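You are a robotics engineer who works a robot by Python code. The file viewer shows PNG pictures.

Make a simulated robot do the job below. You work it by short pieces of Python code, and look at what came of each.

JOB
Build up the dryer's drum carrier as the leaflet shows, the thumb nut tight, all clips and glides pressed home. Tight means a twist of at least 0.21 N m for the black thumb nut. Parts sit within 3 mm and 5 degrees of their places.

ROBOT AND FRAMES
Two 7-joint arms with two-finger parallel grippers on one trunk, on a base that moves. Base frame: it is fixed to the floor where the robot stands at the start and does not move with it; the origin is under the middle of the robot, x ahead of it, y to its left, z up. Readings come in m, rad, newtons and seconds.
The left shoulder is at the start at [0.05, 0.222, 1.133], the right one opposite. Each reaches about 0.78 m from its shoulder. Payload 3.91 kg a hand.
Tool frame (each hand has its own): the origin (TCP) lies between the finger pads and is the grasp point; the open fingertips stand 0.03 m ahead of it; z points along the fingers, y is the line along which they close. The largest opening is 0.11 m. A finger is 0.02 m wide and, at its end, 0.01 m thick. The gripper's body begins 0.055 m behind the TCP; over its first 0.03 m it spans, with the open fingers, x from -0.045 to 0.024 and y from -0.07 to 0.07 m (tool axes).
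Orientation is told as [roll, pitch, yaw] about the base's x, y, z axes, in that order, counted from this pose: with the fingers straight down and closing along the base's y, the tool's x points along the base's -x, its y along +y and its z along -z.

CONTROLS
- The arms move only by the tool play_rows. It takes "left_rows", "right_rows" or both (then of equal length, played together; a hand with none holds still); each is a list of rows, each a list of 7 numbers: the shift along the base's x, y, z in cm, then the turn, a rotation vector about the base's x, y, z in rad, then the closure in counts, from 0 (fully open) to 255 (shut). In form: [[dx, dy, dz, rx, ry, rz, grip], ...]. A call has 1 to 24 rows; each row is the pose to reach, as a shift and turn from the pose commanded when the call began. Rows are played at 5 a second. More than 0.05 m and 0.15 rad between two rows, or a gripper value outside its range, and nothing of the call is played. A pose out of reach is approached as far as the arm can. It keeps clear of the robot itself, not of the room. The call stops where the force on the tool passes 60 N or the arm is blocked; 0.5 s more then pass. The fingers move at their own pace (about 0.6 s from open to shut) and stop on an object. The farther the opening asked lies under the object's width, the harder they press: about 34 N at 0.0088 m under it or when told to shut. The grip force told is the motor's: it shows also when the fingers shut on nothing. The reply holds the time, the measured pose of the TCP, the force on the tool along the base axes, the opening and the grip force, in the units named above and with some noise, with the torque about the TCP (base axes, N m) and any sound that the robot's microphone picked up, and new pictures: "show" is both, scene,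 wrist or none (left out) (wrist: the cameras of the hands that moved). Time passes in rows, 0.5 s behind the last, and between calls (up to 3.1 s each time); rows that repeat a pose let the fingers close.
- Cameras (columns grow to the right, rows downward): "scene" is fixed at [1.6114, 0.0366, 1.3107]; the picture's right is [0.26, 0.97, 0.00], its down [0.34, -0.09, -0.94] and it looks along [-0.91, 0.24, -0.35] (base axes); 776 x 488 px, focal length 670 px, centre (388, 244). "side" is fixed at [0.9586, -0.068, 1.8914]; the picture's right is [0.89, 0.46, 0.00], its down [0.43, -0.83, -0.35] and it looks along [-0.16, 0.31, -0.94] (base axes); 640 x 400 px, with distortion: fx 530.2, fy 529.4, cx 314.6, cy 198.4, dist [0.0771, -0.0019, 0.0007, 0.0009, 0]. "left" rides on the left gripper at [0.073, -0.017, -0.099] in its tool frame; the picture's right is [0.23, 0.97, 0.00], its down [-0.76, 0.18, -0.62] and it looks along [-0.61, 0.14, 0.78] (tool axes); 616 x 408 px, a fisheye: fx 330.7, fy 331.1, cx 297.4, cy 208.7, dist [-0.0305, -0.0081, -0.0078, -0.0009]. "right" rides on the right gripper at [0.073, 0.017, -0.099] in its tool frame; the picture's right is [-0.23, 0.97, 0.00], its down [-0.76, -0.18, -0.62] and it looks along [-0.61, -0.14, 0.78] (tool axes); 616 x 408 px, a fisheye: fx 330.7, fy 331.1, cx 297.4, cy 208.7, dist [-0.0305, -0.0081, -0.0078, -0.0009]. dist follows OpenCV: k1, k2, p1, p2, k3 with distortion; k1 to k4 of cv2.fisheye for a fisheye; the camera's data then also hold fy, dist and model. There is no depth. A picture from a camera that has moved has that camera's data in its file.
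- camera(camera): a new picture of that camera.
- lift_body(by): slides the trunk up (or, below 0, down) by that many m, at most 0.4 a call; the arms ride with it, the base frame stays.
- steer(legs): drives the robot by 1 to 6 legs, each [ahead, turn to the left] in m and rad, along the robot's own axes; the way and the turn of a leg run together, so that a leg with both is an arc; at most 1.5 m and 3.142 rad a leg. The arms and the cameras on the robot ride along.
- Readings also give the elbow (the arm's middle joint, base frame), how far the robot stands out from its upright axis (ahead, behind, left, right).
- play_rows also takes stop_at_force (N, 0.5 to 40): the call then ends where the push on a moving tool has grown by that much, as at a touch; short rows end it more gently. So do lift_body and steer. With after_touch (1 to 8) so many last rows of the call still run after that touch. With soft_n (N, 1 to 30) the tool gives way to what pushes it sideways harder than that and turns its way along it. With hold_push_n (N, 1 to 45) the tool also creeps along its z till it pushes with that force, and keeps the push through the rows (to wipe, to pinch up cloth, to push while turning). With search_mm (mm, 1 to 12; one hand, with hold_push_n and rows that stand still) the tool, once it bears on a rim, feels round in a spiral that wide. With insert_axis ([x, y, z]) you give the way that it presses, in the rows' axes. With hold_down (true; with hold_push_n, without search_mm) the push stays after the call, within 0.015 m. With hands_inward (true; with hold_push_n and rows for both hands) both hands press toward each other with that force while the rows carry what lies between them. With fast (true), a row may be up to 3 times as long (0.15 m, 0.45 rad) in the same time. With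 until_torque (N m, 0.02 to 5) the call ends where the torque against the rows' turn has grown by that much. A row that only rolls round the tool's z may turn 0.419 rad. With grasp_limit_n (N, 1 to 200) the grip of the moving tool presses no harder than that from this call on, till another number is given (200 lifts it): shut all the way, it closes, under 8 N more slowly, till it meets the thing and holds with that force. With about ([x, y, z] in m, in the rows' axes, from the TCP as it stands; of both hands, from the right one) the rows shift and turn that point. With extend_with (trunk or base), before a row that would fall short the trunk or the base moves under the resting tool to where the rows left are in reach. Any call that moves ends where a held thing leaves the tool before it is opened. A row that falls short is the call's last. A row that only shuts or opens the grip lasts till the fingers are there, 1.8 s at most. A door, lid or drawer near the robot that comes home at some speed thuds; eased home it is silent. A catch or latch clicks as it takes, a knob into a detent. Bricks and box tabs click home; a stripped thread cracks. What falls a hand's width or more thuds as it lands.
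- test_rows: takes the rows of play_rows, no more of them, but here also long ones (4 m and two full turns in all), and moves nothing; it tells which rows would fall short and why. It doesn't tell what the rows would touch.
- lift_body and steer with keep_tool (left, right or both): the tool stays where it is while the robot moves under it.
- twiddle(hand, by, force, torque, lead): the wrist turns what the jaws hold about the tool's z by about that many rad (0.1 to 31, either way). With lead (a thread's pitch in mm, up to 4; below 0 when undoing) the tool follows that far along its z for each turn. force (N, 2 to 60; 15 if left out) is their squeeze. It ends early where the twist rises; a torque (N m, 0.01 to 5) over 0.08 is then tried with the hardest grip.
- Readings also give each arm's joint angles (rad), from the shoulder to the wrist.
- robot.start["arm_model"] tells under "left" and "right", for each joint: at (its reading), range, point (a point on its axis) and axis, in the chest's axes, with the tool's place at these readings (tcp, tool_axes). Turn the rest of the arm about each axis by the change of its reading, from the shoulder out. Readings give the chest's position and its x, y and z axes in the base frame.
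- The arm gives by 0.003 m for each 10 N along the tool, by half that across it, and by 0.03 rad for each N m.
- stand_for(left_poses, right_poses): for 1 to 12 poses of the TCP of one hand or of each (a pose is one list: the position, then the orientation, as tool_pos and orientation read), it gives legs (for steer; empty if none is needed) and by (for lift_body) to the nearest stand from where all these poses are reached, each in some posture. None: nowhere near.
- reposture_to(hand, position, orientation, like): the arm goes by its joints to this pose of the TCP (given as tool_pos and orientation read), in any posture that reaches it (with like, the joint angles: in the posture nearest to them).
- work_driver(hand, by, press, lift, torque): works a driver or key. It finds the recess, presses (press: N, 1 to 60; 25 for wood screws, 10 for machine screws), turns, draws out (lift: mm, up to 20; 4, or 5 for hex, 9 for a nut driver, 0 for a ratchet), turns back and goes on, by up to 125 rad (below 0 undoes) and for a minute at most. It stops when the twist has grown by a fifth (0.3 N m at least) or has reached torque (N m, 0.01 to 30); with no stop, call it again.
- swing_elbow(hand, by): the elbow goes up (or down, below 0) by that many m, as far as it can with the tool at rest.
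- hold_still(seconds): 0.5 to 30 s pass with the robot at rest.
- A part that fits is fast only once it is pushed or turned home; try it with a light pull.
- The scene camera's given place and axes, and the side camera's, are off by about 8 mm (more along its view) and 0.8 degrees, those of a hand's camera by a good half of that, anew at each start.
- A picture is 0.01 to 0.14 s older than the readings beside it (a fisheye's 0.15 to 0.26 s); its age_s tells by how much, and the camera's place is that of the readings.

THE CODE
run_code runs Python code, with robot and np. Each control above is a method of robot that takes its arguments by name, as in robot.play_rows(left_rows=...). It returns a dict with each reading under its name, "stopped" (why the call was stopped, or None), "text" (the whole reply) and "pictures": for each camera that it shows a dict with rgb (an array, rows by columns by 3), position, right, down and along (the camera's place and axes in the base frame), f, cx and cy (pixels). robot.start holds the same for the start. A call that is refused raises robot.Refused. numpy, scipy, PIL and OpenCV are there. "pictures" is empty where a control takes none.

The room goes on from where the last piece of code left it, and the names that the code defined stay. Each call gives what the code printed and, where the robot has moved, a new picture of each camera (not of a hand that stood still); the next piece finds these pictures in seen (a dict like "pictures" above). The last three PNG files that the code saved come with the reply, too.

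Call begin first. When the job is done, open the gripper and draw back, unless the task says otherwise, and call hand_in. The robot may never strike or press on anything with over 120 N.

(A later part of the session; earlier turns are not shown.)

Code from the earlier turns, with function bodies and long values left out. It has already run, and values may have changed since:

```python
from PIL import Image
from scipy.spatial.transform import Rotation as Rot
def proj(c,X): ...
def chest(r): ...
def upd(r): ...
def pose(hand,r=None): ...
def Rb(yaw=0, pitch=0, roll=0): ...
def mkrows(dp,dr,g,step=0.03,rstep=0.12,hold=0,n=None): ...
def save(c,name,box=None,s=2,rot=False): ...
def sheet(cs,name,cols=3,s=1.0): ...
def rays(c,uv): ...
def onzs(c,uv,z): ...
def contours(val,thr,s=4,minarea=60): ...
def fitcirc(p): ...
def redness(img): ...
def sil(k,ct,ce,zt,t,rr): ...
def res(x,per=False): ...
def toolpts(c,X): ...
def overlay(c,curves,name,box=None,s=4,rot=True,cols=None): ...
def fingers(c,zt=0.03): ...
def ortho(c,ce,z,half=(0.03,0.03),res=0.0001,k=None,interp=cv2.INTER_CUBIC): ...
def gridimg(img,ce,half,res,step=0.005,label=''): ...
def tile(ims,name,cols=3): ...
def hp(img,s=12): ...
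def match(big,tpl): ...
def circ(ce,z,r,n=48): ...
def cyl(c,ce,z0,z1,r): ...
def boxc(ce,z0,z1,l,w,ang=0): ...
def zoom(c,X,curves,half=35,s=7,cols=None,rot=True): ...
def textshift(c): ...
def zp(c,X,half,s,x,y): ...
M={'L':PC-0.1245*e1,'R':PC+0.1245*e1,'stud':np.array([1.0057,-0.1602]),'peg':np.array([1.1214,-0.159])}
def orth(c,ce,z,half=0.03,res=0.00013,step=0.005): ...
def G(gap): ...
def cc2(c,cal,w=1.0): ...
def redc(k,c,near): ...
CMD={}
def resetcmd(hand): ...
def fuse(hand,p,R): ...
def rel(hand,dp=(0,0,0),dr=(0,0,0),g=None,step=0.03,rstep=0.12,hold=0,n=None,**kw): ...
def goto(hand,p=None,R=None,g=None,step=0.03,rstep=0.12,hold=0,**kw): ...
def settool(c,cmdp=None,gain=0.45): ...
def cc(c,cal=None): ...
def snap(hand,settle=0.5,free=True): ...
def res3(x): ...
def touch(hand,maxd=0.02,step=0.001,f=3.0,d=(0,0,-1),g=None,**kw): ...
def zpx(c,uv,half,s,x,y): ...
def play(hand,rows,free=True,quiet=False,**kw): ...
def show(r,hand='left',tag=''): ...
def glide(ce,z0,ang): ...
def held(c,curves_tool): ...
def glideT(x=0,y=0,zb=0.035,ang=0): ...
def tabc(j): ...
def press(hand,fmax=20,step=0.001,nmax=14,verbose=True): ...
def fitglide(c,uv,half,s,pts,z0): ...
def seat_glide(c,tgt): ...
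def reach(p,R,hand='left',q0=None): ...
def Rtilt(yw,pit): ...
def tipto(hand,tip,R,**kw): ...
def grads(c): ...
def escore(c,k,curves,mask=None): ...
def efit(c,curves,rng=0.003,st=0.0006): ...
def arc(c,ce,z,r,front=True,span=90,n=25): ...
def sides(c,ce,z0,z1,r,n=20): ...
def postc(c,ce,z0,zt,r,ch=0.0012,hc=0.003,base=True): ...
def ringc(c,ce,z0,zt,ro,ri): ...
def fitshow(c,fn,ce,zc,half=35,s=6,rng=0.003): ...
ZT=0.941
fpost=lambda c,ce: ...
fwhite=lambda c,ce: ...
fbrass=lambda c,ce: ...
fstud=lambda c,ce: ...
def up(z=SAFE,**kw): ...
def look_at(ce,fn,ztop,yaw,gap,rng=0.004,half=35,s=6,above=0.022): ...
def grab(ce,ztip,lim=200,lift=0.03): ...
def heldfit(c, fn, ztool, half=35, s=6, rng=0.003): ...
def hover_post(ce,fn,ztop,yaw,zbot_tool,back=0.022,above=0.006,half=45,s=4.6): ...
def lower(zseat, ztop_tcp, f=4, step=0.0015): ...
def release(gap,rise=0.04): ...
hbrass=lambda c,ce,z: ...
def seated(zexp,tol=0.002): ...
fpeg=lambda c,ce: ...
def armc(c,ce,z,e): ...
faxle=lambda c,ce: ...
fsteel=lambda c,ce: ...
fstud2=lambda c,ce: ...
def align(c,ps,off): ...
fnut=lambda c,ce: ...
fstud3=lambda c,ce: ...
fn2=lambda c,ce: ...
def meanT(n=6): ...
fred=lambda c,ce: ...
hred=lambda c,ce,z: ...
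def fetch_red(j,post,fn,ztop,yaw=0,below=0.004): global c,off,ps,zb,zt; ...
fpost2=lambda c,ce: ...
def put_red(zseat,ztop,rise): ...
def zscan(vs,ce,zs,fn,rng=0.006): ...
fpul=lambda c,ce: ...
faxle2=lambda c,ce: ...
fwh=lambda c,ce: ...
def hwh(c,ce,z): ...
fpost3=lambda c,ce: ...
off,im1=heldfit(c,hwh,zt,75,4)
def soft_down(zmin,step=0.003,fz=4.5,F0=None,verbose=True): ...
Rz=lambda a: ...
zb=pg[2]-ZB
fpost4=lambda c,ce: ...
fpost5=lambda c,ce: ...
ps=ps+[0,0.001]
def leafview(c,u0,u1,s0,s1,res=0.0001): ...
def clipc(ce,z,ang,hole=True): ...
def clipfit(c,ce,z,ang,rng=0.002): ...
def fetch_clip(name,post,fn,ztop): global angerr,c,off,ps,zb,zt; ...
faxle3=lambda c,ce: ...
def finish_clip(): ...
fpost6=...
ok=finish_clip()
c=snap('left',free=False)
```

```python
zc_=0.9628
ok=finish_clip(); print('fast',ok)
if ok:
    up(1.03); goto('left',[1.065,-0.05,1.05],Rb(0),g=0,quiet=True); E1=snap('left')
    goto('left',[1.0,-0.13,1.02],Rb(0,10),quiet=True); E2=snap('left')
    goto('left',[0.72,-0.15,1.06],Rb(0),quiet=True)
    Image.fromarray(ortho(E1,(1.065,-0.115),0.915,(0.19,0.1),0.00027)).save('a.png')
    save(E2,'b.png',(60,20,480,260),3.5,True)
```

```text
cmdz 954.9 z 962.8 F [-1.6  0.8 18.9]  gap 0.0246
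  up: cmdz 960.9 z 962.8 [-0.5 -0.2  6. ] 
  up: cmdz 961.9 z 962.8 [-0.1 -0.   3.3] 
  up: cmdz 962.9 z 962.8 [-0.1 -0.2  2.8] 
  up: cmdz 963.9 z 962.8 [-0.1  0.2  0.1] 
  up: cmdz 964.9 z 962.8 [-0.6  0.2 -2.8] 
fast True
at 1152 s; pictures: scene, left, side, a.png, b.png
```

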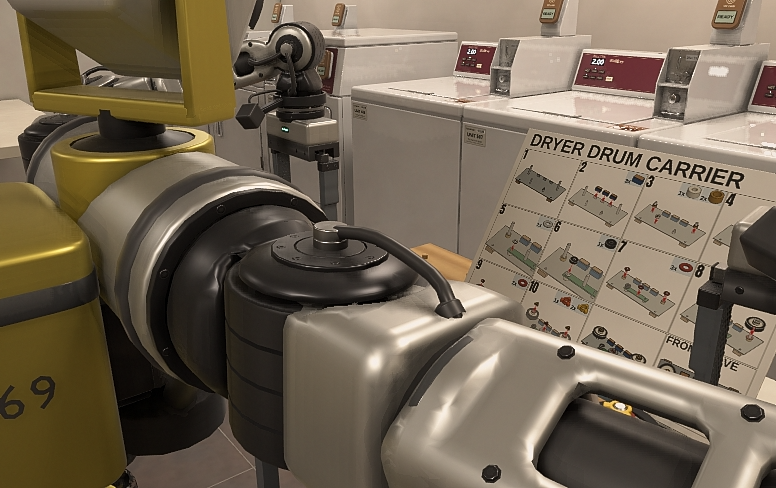

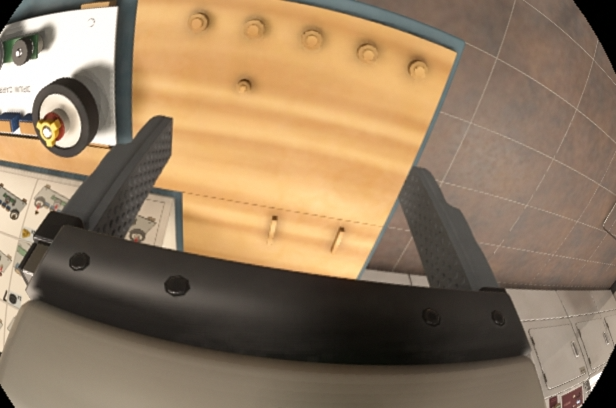

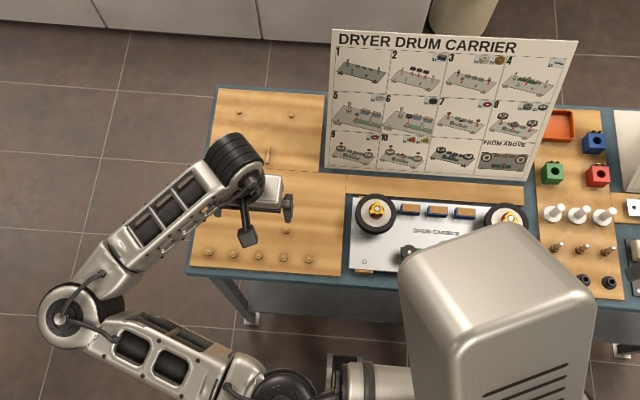

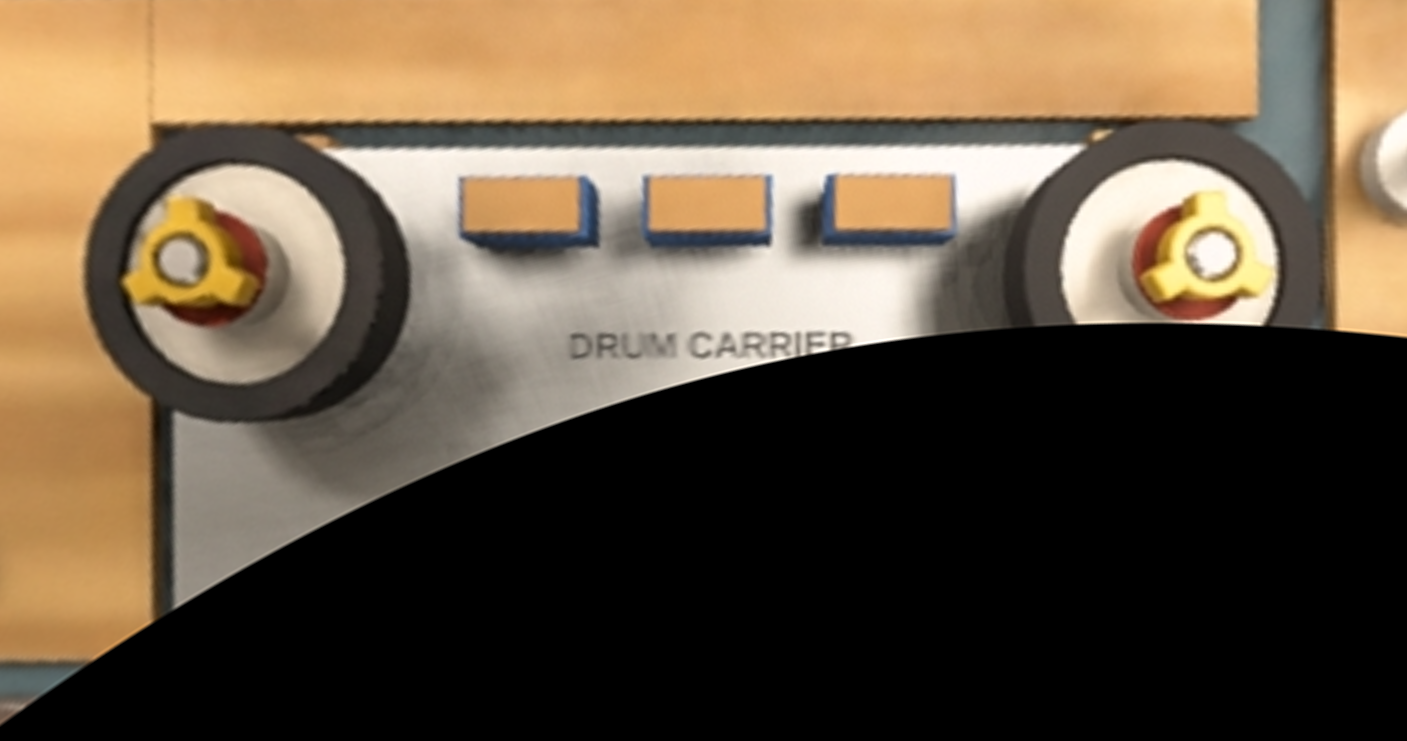

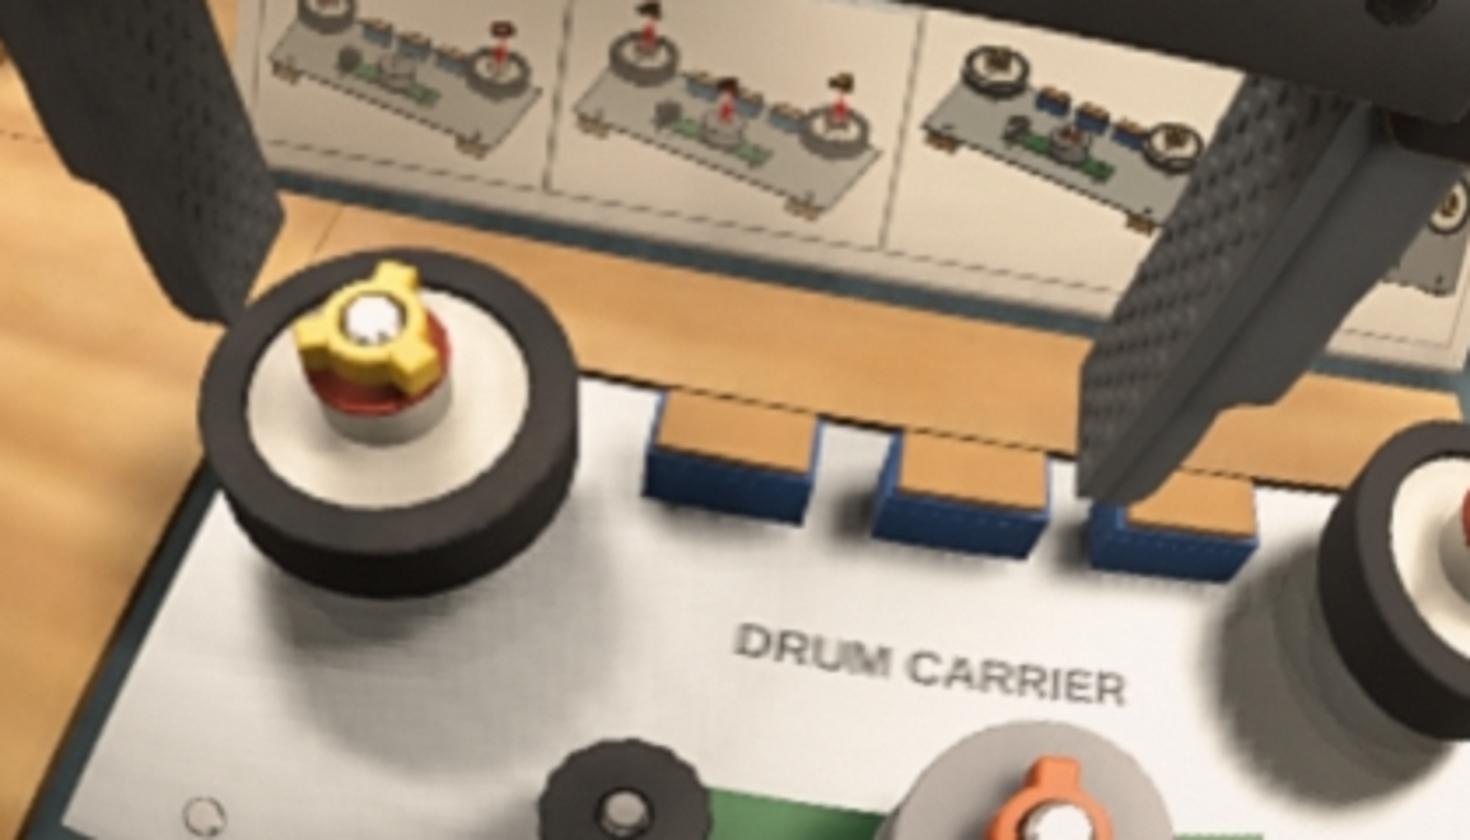

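```python
r=upd(robot.steer(legs=[[-0.12,0]])); print(r['stopped']); resetcmd('left'); resetcmd('right')
goto('right',[1.25,-0.30,1.06],Rb(30,10))
Rv=Rb(40,52); pv=np.array([1.095,-0.235,0.972])
goto('right',[1.14,-0.27,1.03],Rb(40,35))
rows=mkrows(pv-CMD['right']['p'],Rot.from_matrix(Rv@CMD['right']['R'].T).as_rotvec(),0,0.012,0.06)
t=robot.test_rows(right_rows=rows); print(t['text'])
```

```text
None
 right p [1251.5 -299.6 1059. ] yaw 30.00 lean [-5.02  8.69] F [-0.   0.2  0.3] T [ 0.   -0.02 -0.01] gap 110.2 gf 0.0  
 right p [1140.7 -269.6 1029.6] yaw 40.01 lean [-20.95  25.2 ] F [ 0.5 -0.4 -0.1] T [-0.03  0.01 -0.02] gap 110.2 gf 0.1  
every row is in reach
at 1157 s; pictures: scene, right, left, side
```

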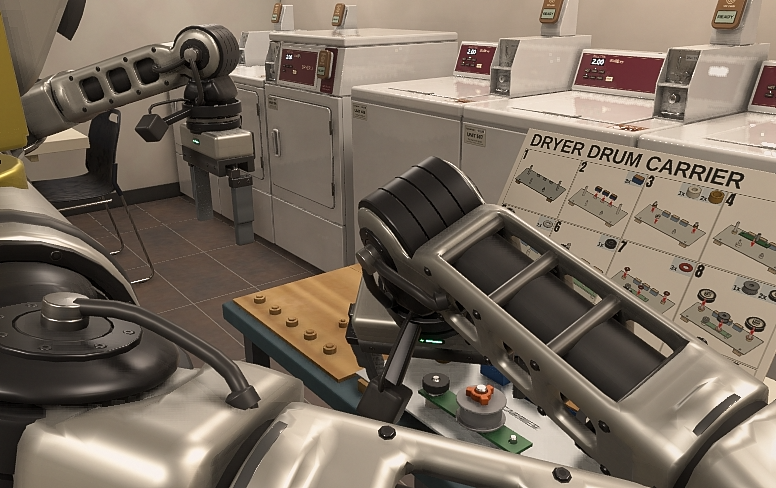

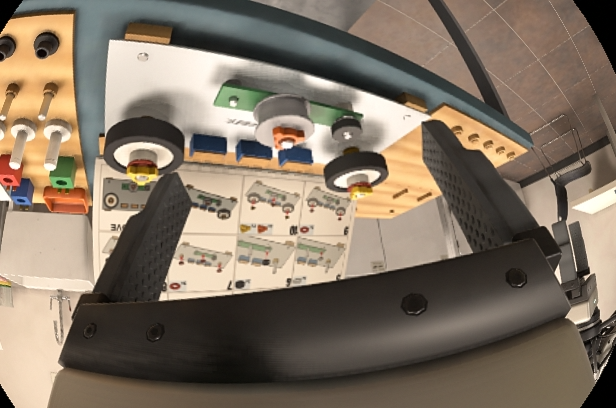

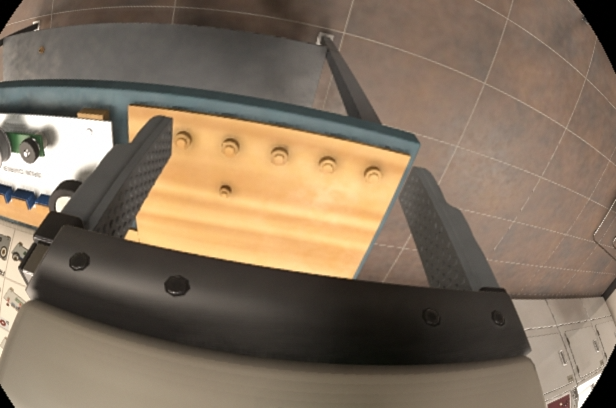

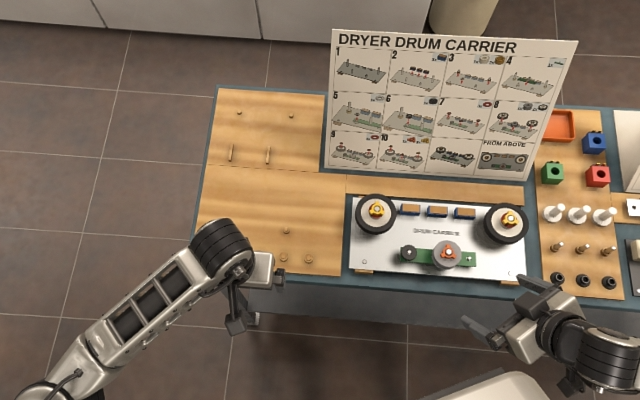

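```python
Rv=Rb(25,58)
goto('right',[1.06,-0.275,0.99],Rv,step=0.015,rstep=0.08)
goto('right',[1.05,-0.266,0.94],Rv,step=0.008,stop_at_force=5)
c=snap('right')
X=[1.04,-0.16,0.90]; u,v=proj(cc(c),X)[0]; print(u,v)
save(c,'a.png',(int(u)-120,max(0,int(v)-60),int(u)+120,int(v)+70),6,True)
zoom(c,[*M['stud'],0.895],[],30,14).save('b.png')
goto('right',[1.06,-0.28,1.04],Rv,step=0.015)
```

```text
(off cmd by [76.3  5.8 37.1] 26.45 -> reset)
 right p [1136.3 -269.2 1027.1] yaw 39.46 lean [-21.36  25.83] F [-0.5 -1.  -0.5] T [ 0.02  0.03 -0.01] gap 110.2 gf 0.0  {'right hand out of reach, approached as far as the arm can': 'row 1 (row 1: joint 4 at its end (1 is at the shoulder); short by 0.011 m and 0.052 rad)'}
  (off cmd by [84.  -1.1 85.5] 25.52 -> reset)
 right p [1134.  -267.1 1025.5] yaw 38.98 lean [-21.27  26.69] F [0.4 0.1 0.5] T [0.04 0.02 0.  ] gap 110.2 gf 0.1  {'right hand out of reach, approached as far as the arm can': 'row 1 (row 1: joint 4 at its end (1 is at the shoulder); short by 0.004 m and 0.017 rad)'}
313.82461725693094 110.38502577029314
  (off cmd by [ 71.3  14.1 -14.6] 24.97 -> reset)
 right p [1131.3 -265.9 1025.4] yaw 38.45 lean [-21.28  27.03] F [ 0.8 -0.4  0.1] T [ 0.02 -0.02 -0.01] gap 110.2 gf 0.1  {'right hand out of reach, approached as far as the arm can': 'row 1 (row 1: joint 4 at its end (1 is at the shoulder); short by 0.01 m and 0.07 rad)'}
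at 1159 s; pictures: scene, right, side, a.png, b.png
```

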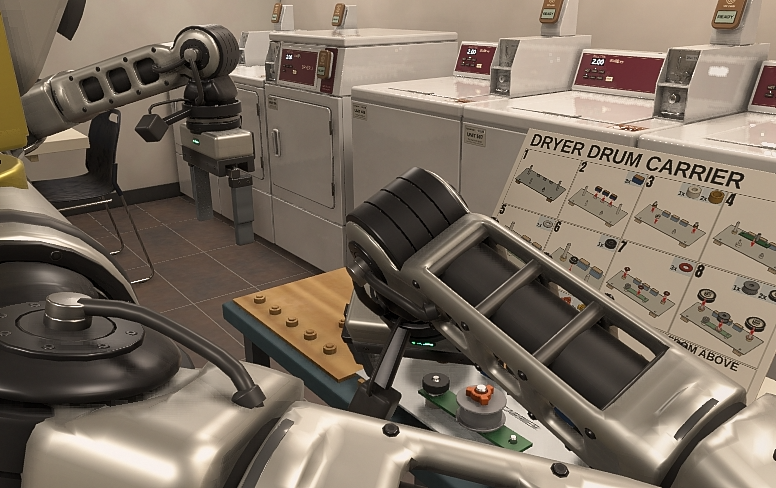

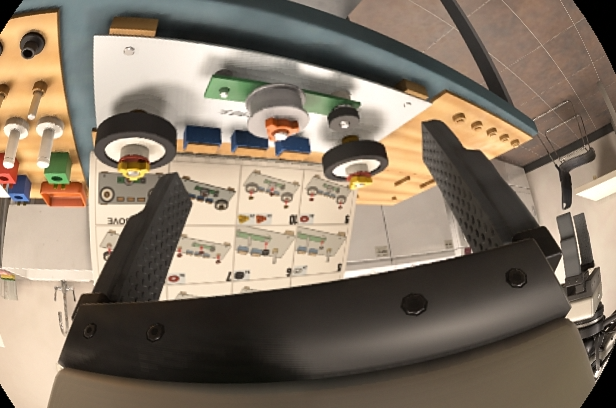

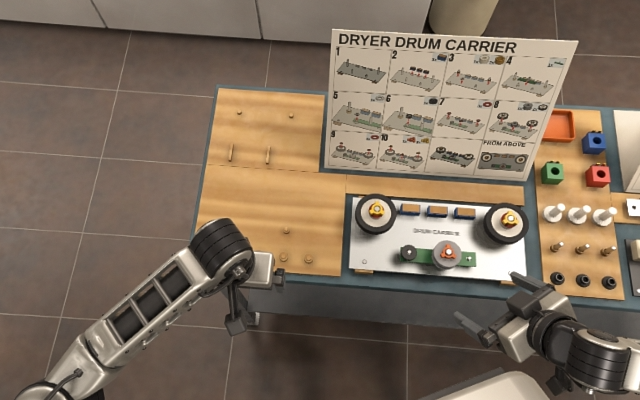

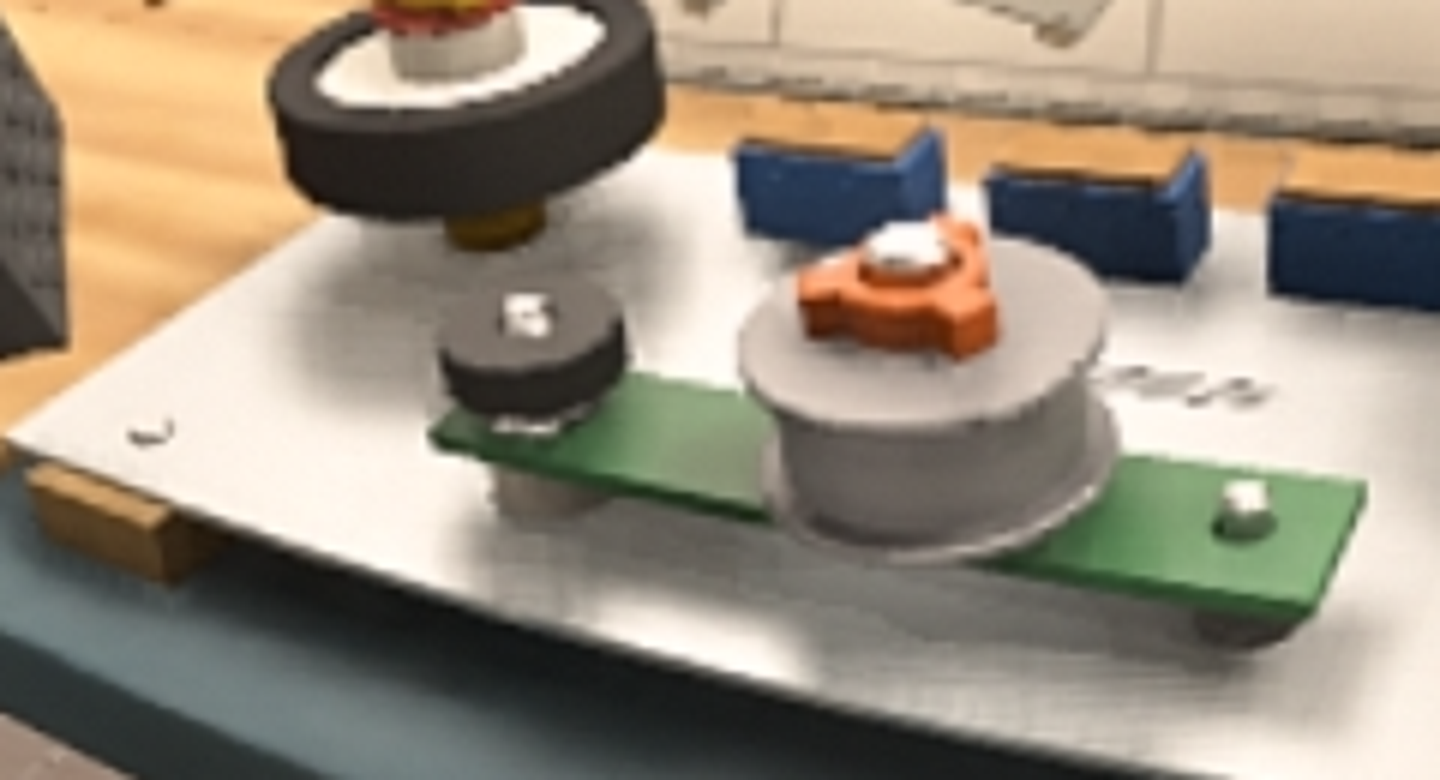

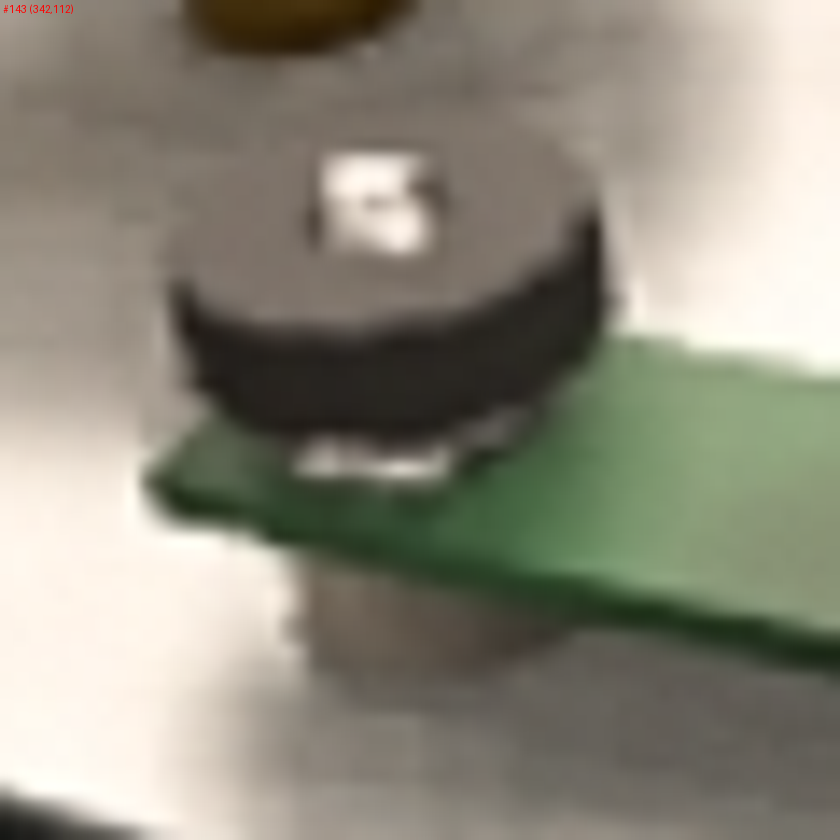

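```python
from PIL import Image
r = robot.hold_still(seconds=0.5)
print(r['text'])
for c in ['scene','side']:
    p = robot.camera(camera=c)['pictures'][c]
    im = Image.fromarray(np.asarray(p['rgb']).astype('uint8'))
    im = im.resize((im.width*2, im.height*2), Image.LANCZOS)
    im.save(f'final_{c}.png')
```

```text
time: 1159.5
left_tool_pos: [0.7694, 0.031, 1.0598]
left_orientation: [0.002, -0.002, 1.967]
left_force: [0.0, -0.6, 0.1]
left_mean force: [0.14, -0.22, -0.03]
left_torque: [0.03, -0.02, -0.02]
left_finger_gap: 0.1103
left_grip_force: 0.1
left_joint angles: [1.602, 1.293, -1.257, 2.098, -1.388, 1.862, -2.314]
left_elbow: [0.6718, -0.2277, 1.1645]
right_tool_pos: [1.1457, 0.1954, 1.0256]
right_orientation: [-0.004, -0.646, 2.645]
right_force: [0.1, 0.3, 0.1]
right_mean force: [-0.07, -0.02, -0.02]
right_torque: [-0.03, 0.02, -0.02]
right_finger_gap: 0.1102
right_grip_force: 0.1
right_joint angles: [1.297, 0.92, -1.175, 2.508, -2.023, 1.391, -2.267]
right_elbow: [1.5107, 0.2264, 1.1089]
trunk travel left (down, up): [-0.399, 0.084]
robot x, y, heading: [1.1953, -0.1681, 1.969]
stands out: [0.413, 0.293, 0.569, 0.514]
chest position: [1.1935, -0.1674, 1.1545]
chest axes: [[-0.391, 0.9204, 0.0], [-0.9204, -0.391, 0.0], [0.0, 0.0, 1.0]]
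stops so far: 1
at 1160 s; pictures: scene, side, final_scene.png, final_side.png
```

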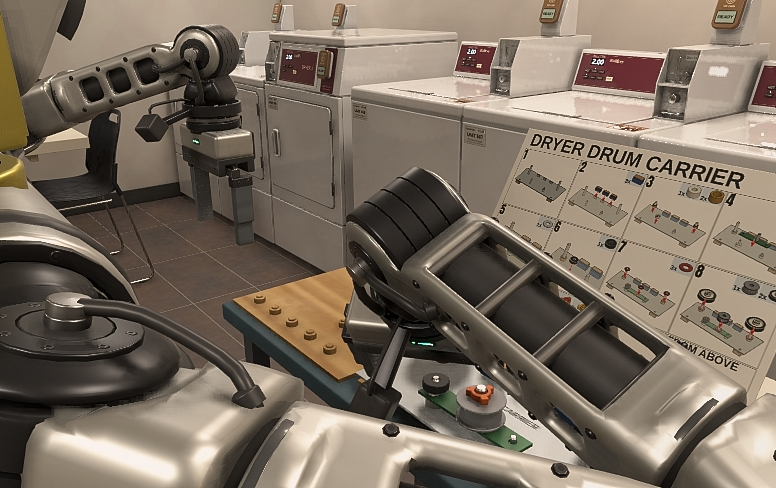

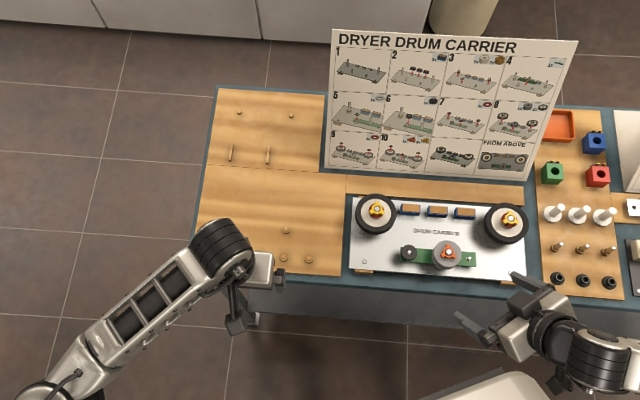

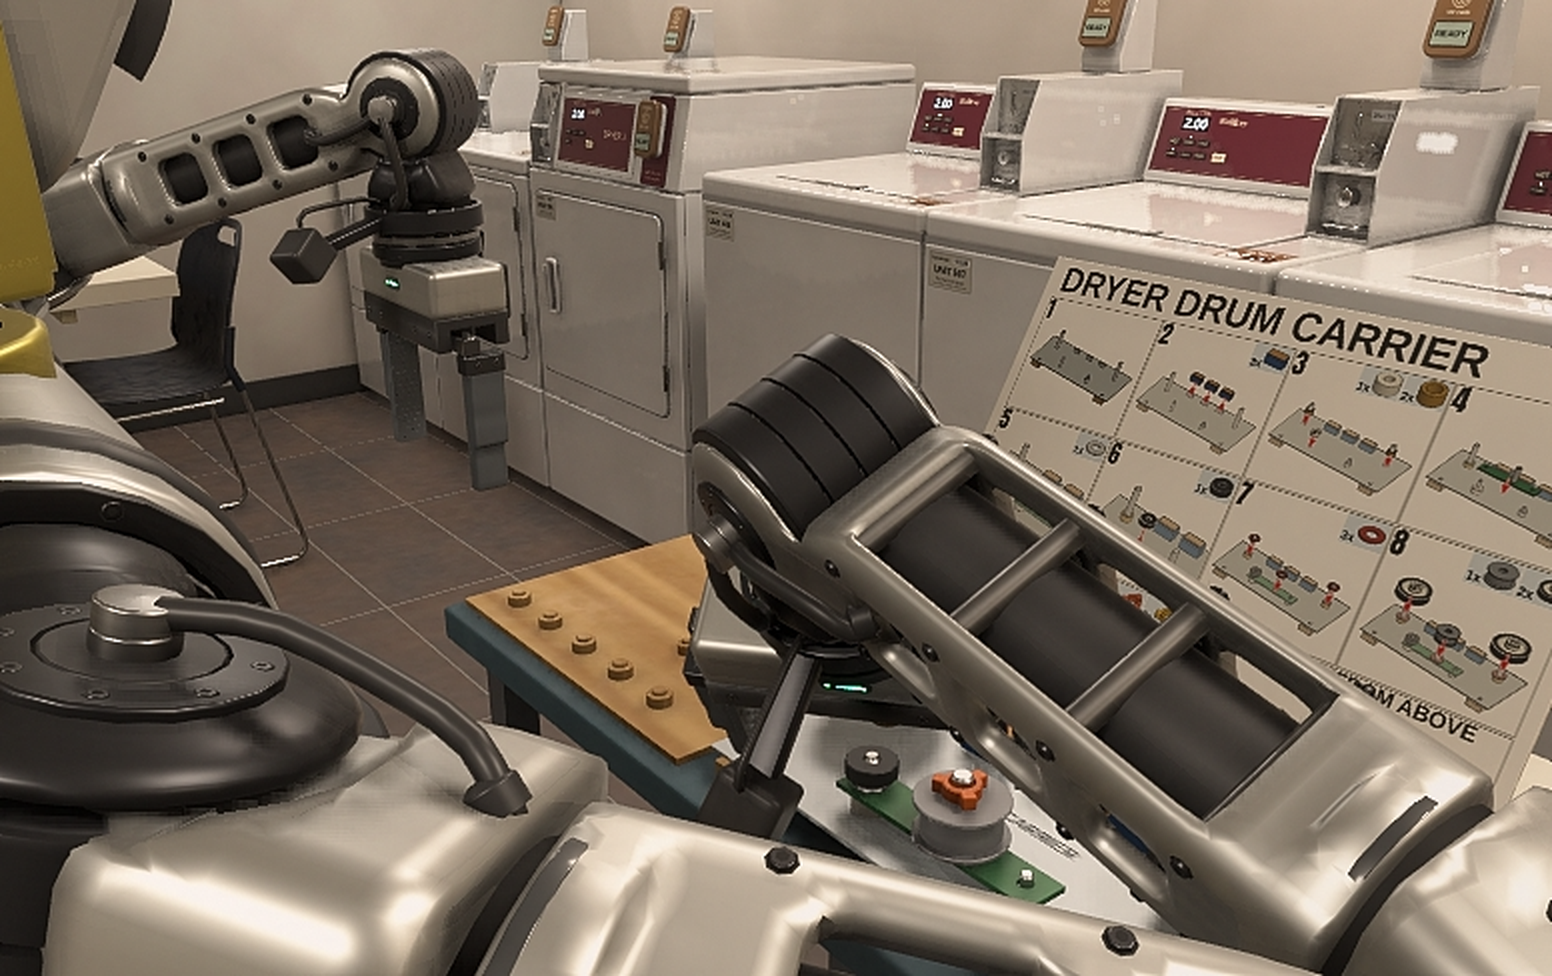

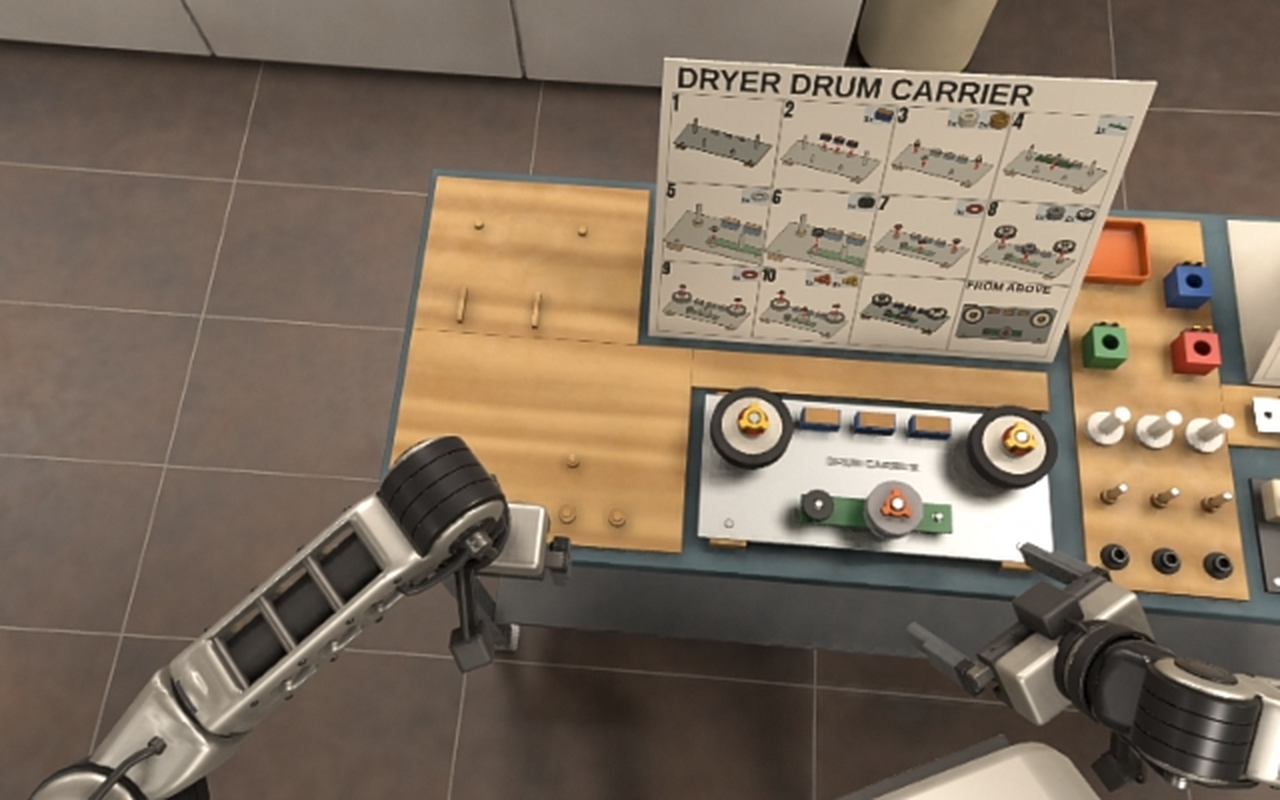

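```python
r = robot.lift_body(by=0.06)
print(r['text'])
```

```text
time: 1160.8
left_tool_pos: [0.768, 0.0307, 1.1191]
left_orientation: [0.002, 0.0, 1.967]
left_force: [0.3, -0.5, 0.0]
left_torque: [-0.01, -0.05, -0.01]
left_finger_gap: 0.1103
left_grip_force: 0.0
left_joint angles: [1.592, 1.293, -1.246, 2.098, -1.389, 1.864, -2.314]
left_elbow: [0.6716, -0.2279, 1.2242]
right_tool_pos: [1.1451, 0.1954, 1.0845]
right_orientation: [-0.004, -0.644, 2.644]
right_force: [0.2, -0.1, 0.5]
right_torque: [-0.02, 0.01, -0.02]
right_finger_gap: 0.1102
right_grip_force: 0.1
right_joint angles: [1.302, 0.922, -1.178, 2.508, -2.021, 1.389, -2.265]
right_elbow: [1.5129, 0.229, 1.17]
trunk travel left (down, up): [-0.459, 0.024]
robot x, y, heading: [1.1953, -0.1681, 1.969]
stands out: [0.413, 0.293, 0.569, 0.514]
chest position: [1.1928, -0.1675, 1.2125]
chest axes: [[-0.391, 0.9204, -0.0002], [-0.9204, -0.391, 0.0], [-0.0001, 0.0002, 1.0]]
stops so far: 1
at 1161 s; pictures: scene, right, left, side
```

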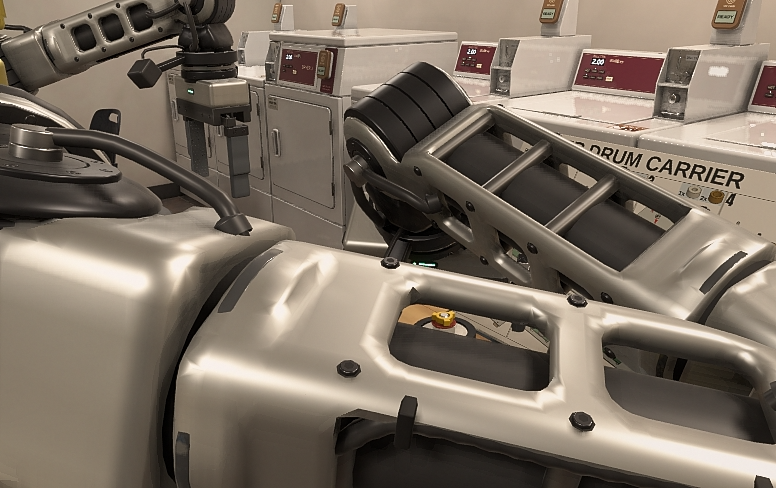

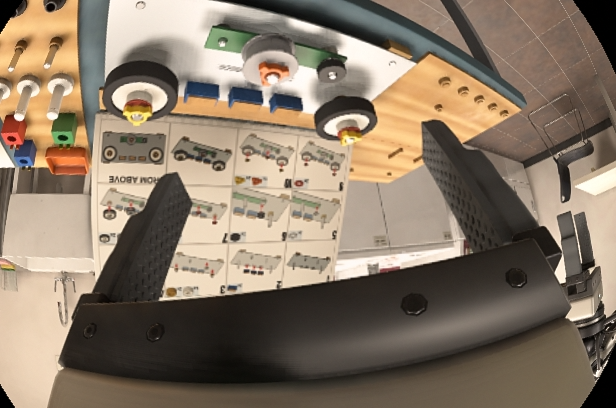

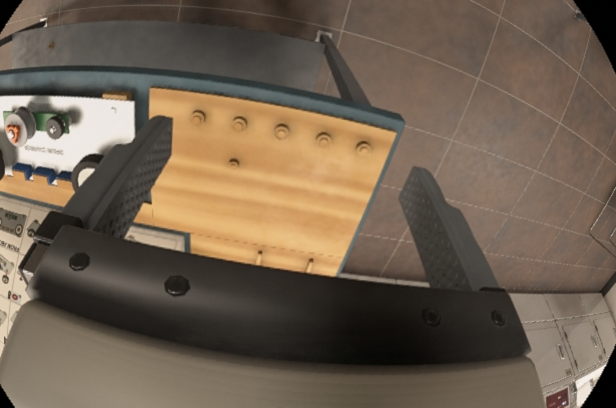

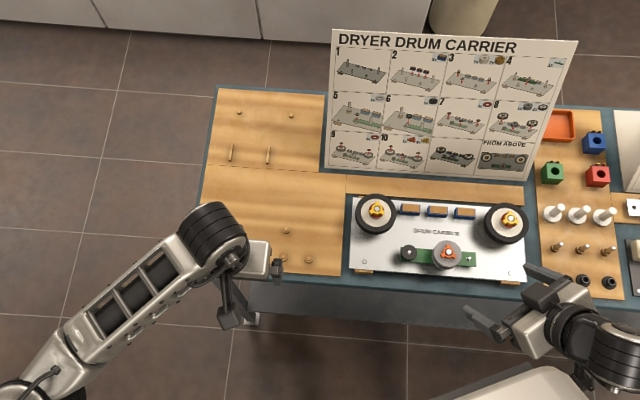

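Request:
hand_in()

```text
Handed in.
```

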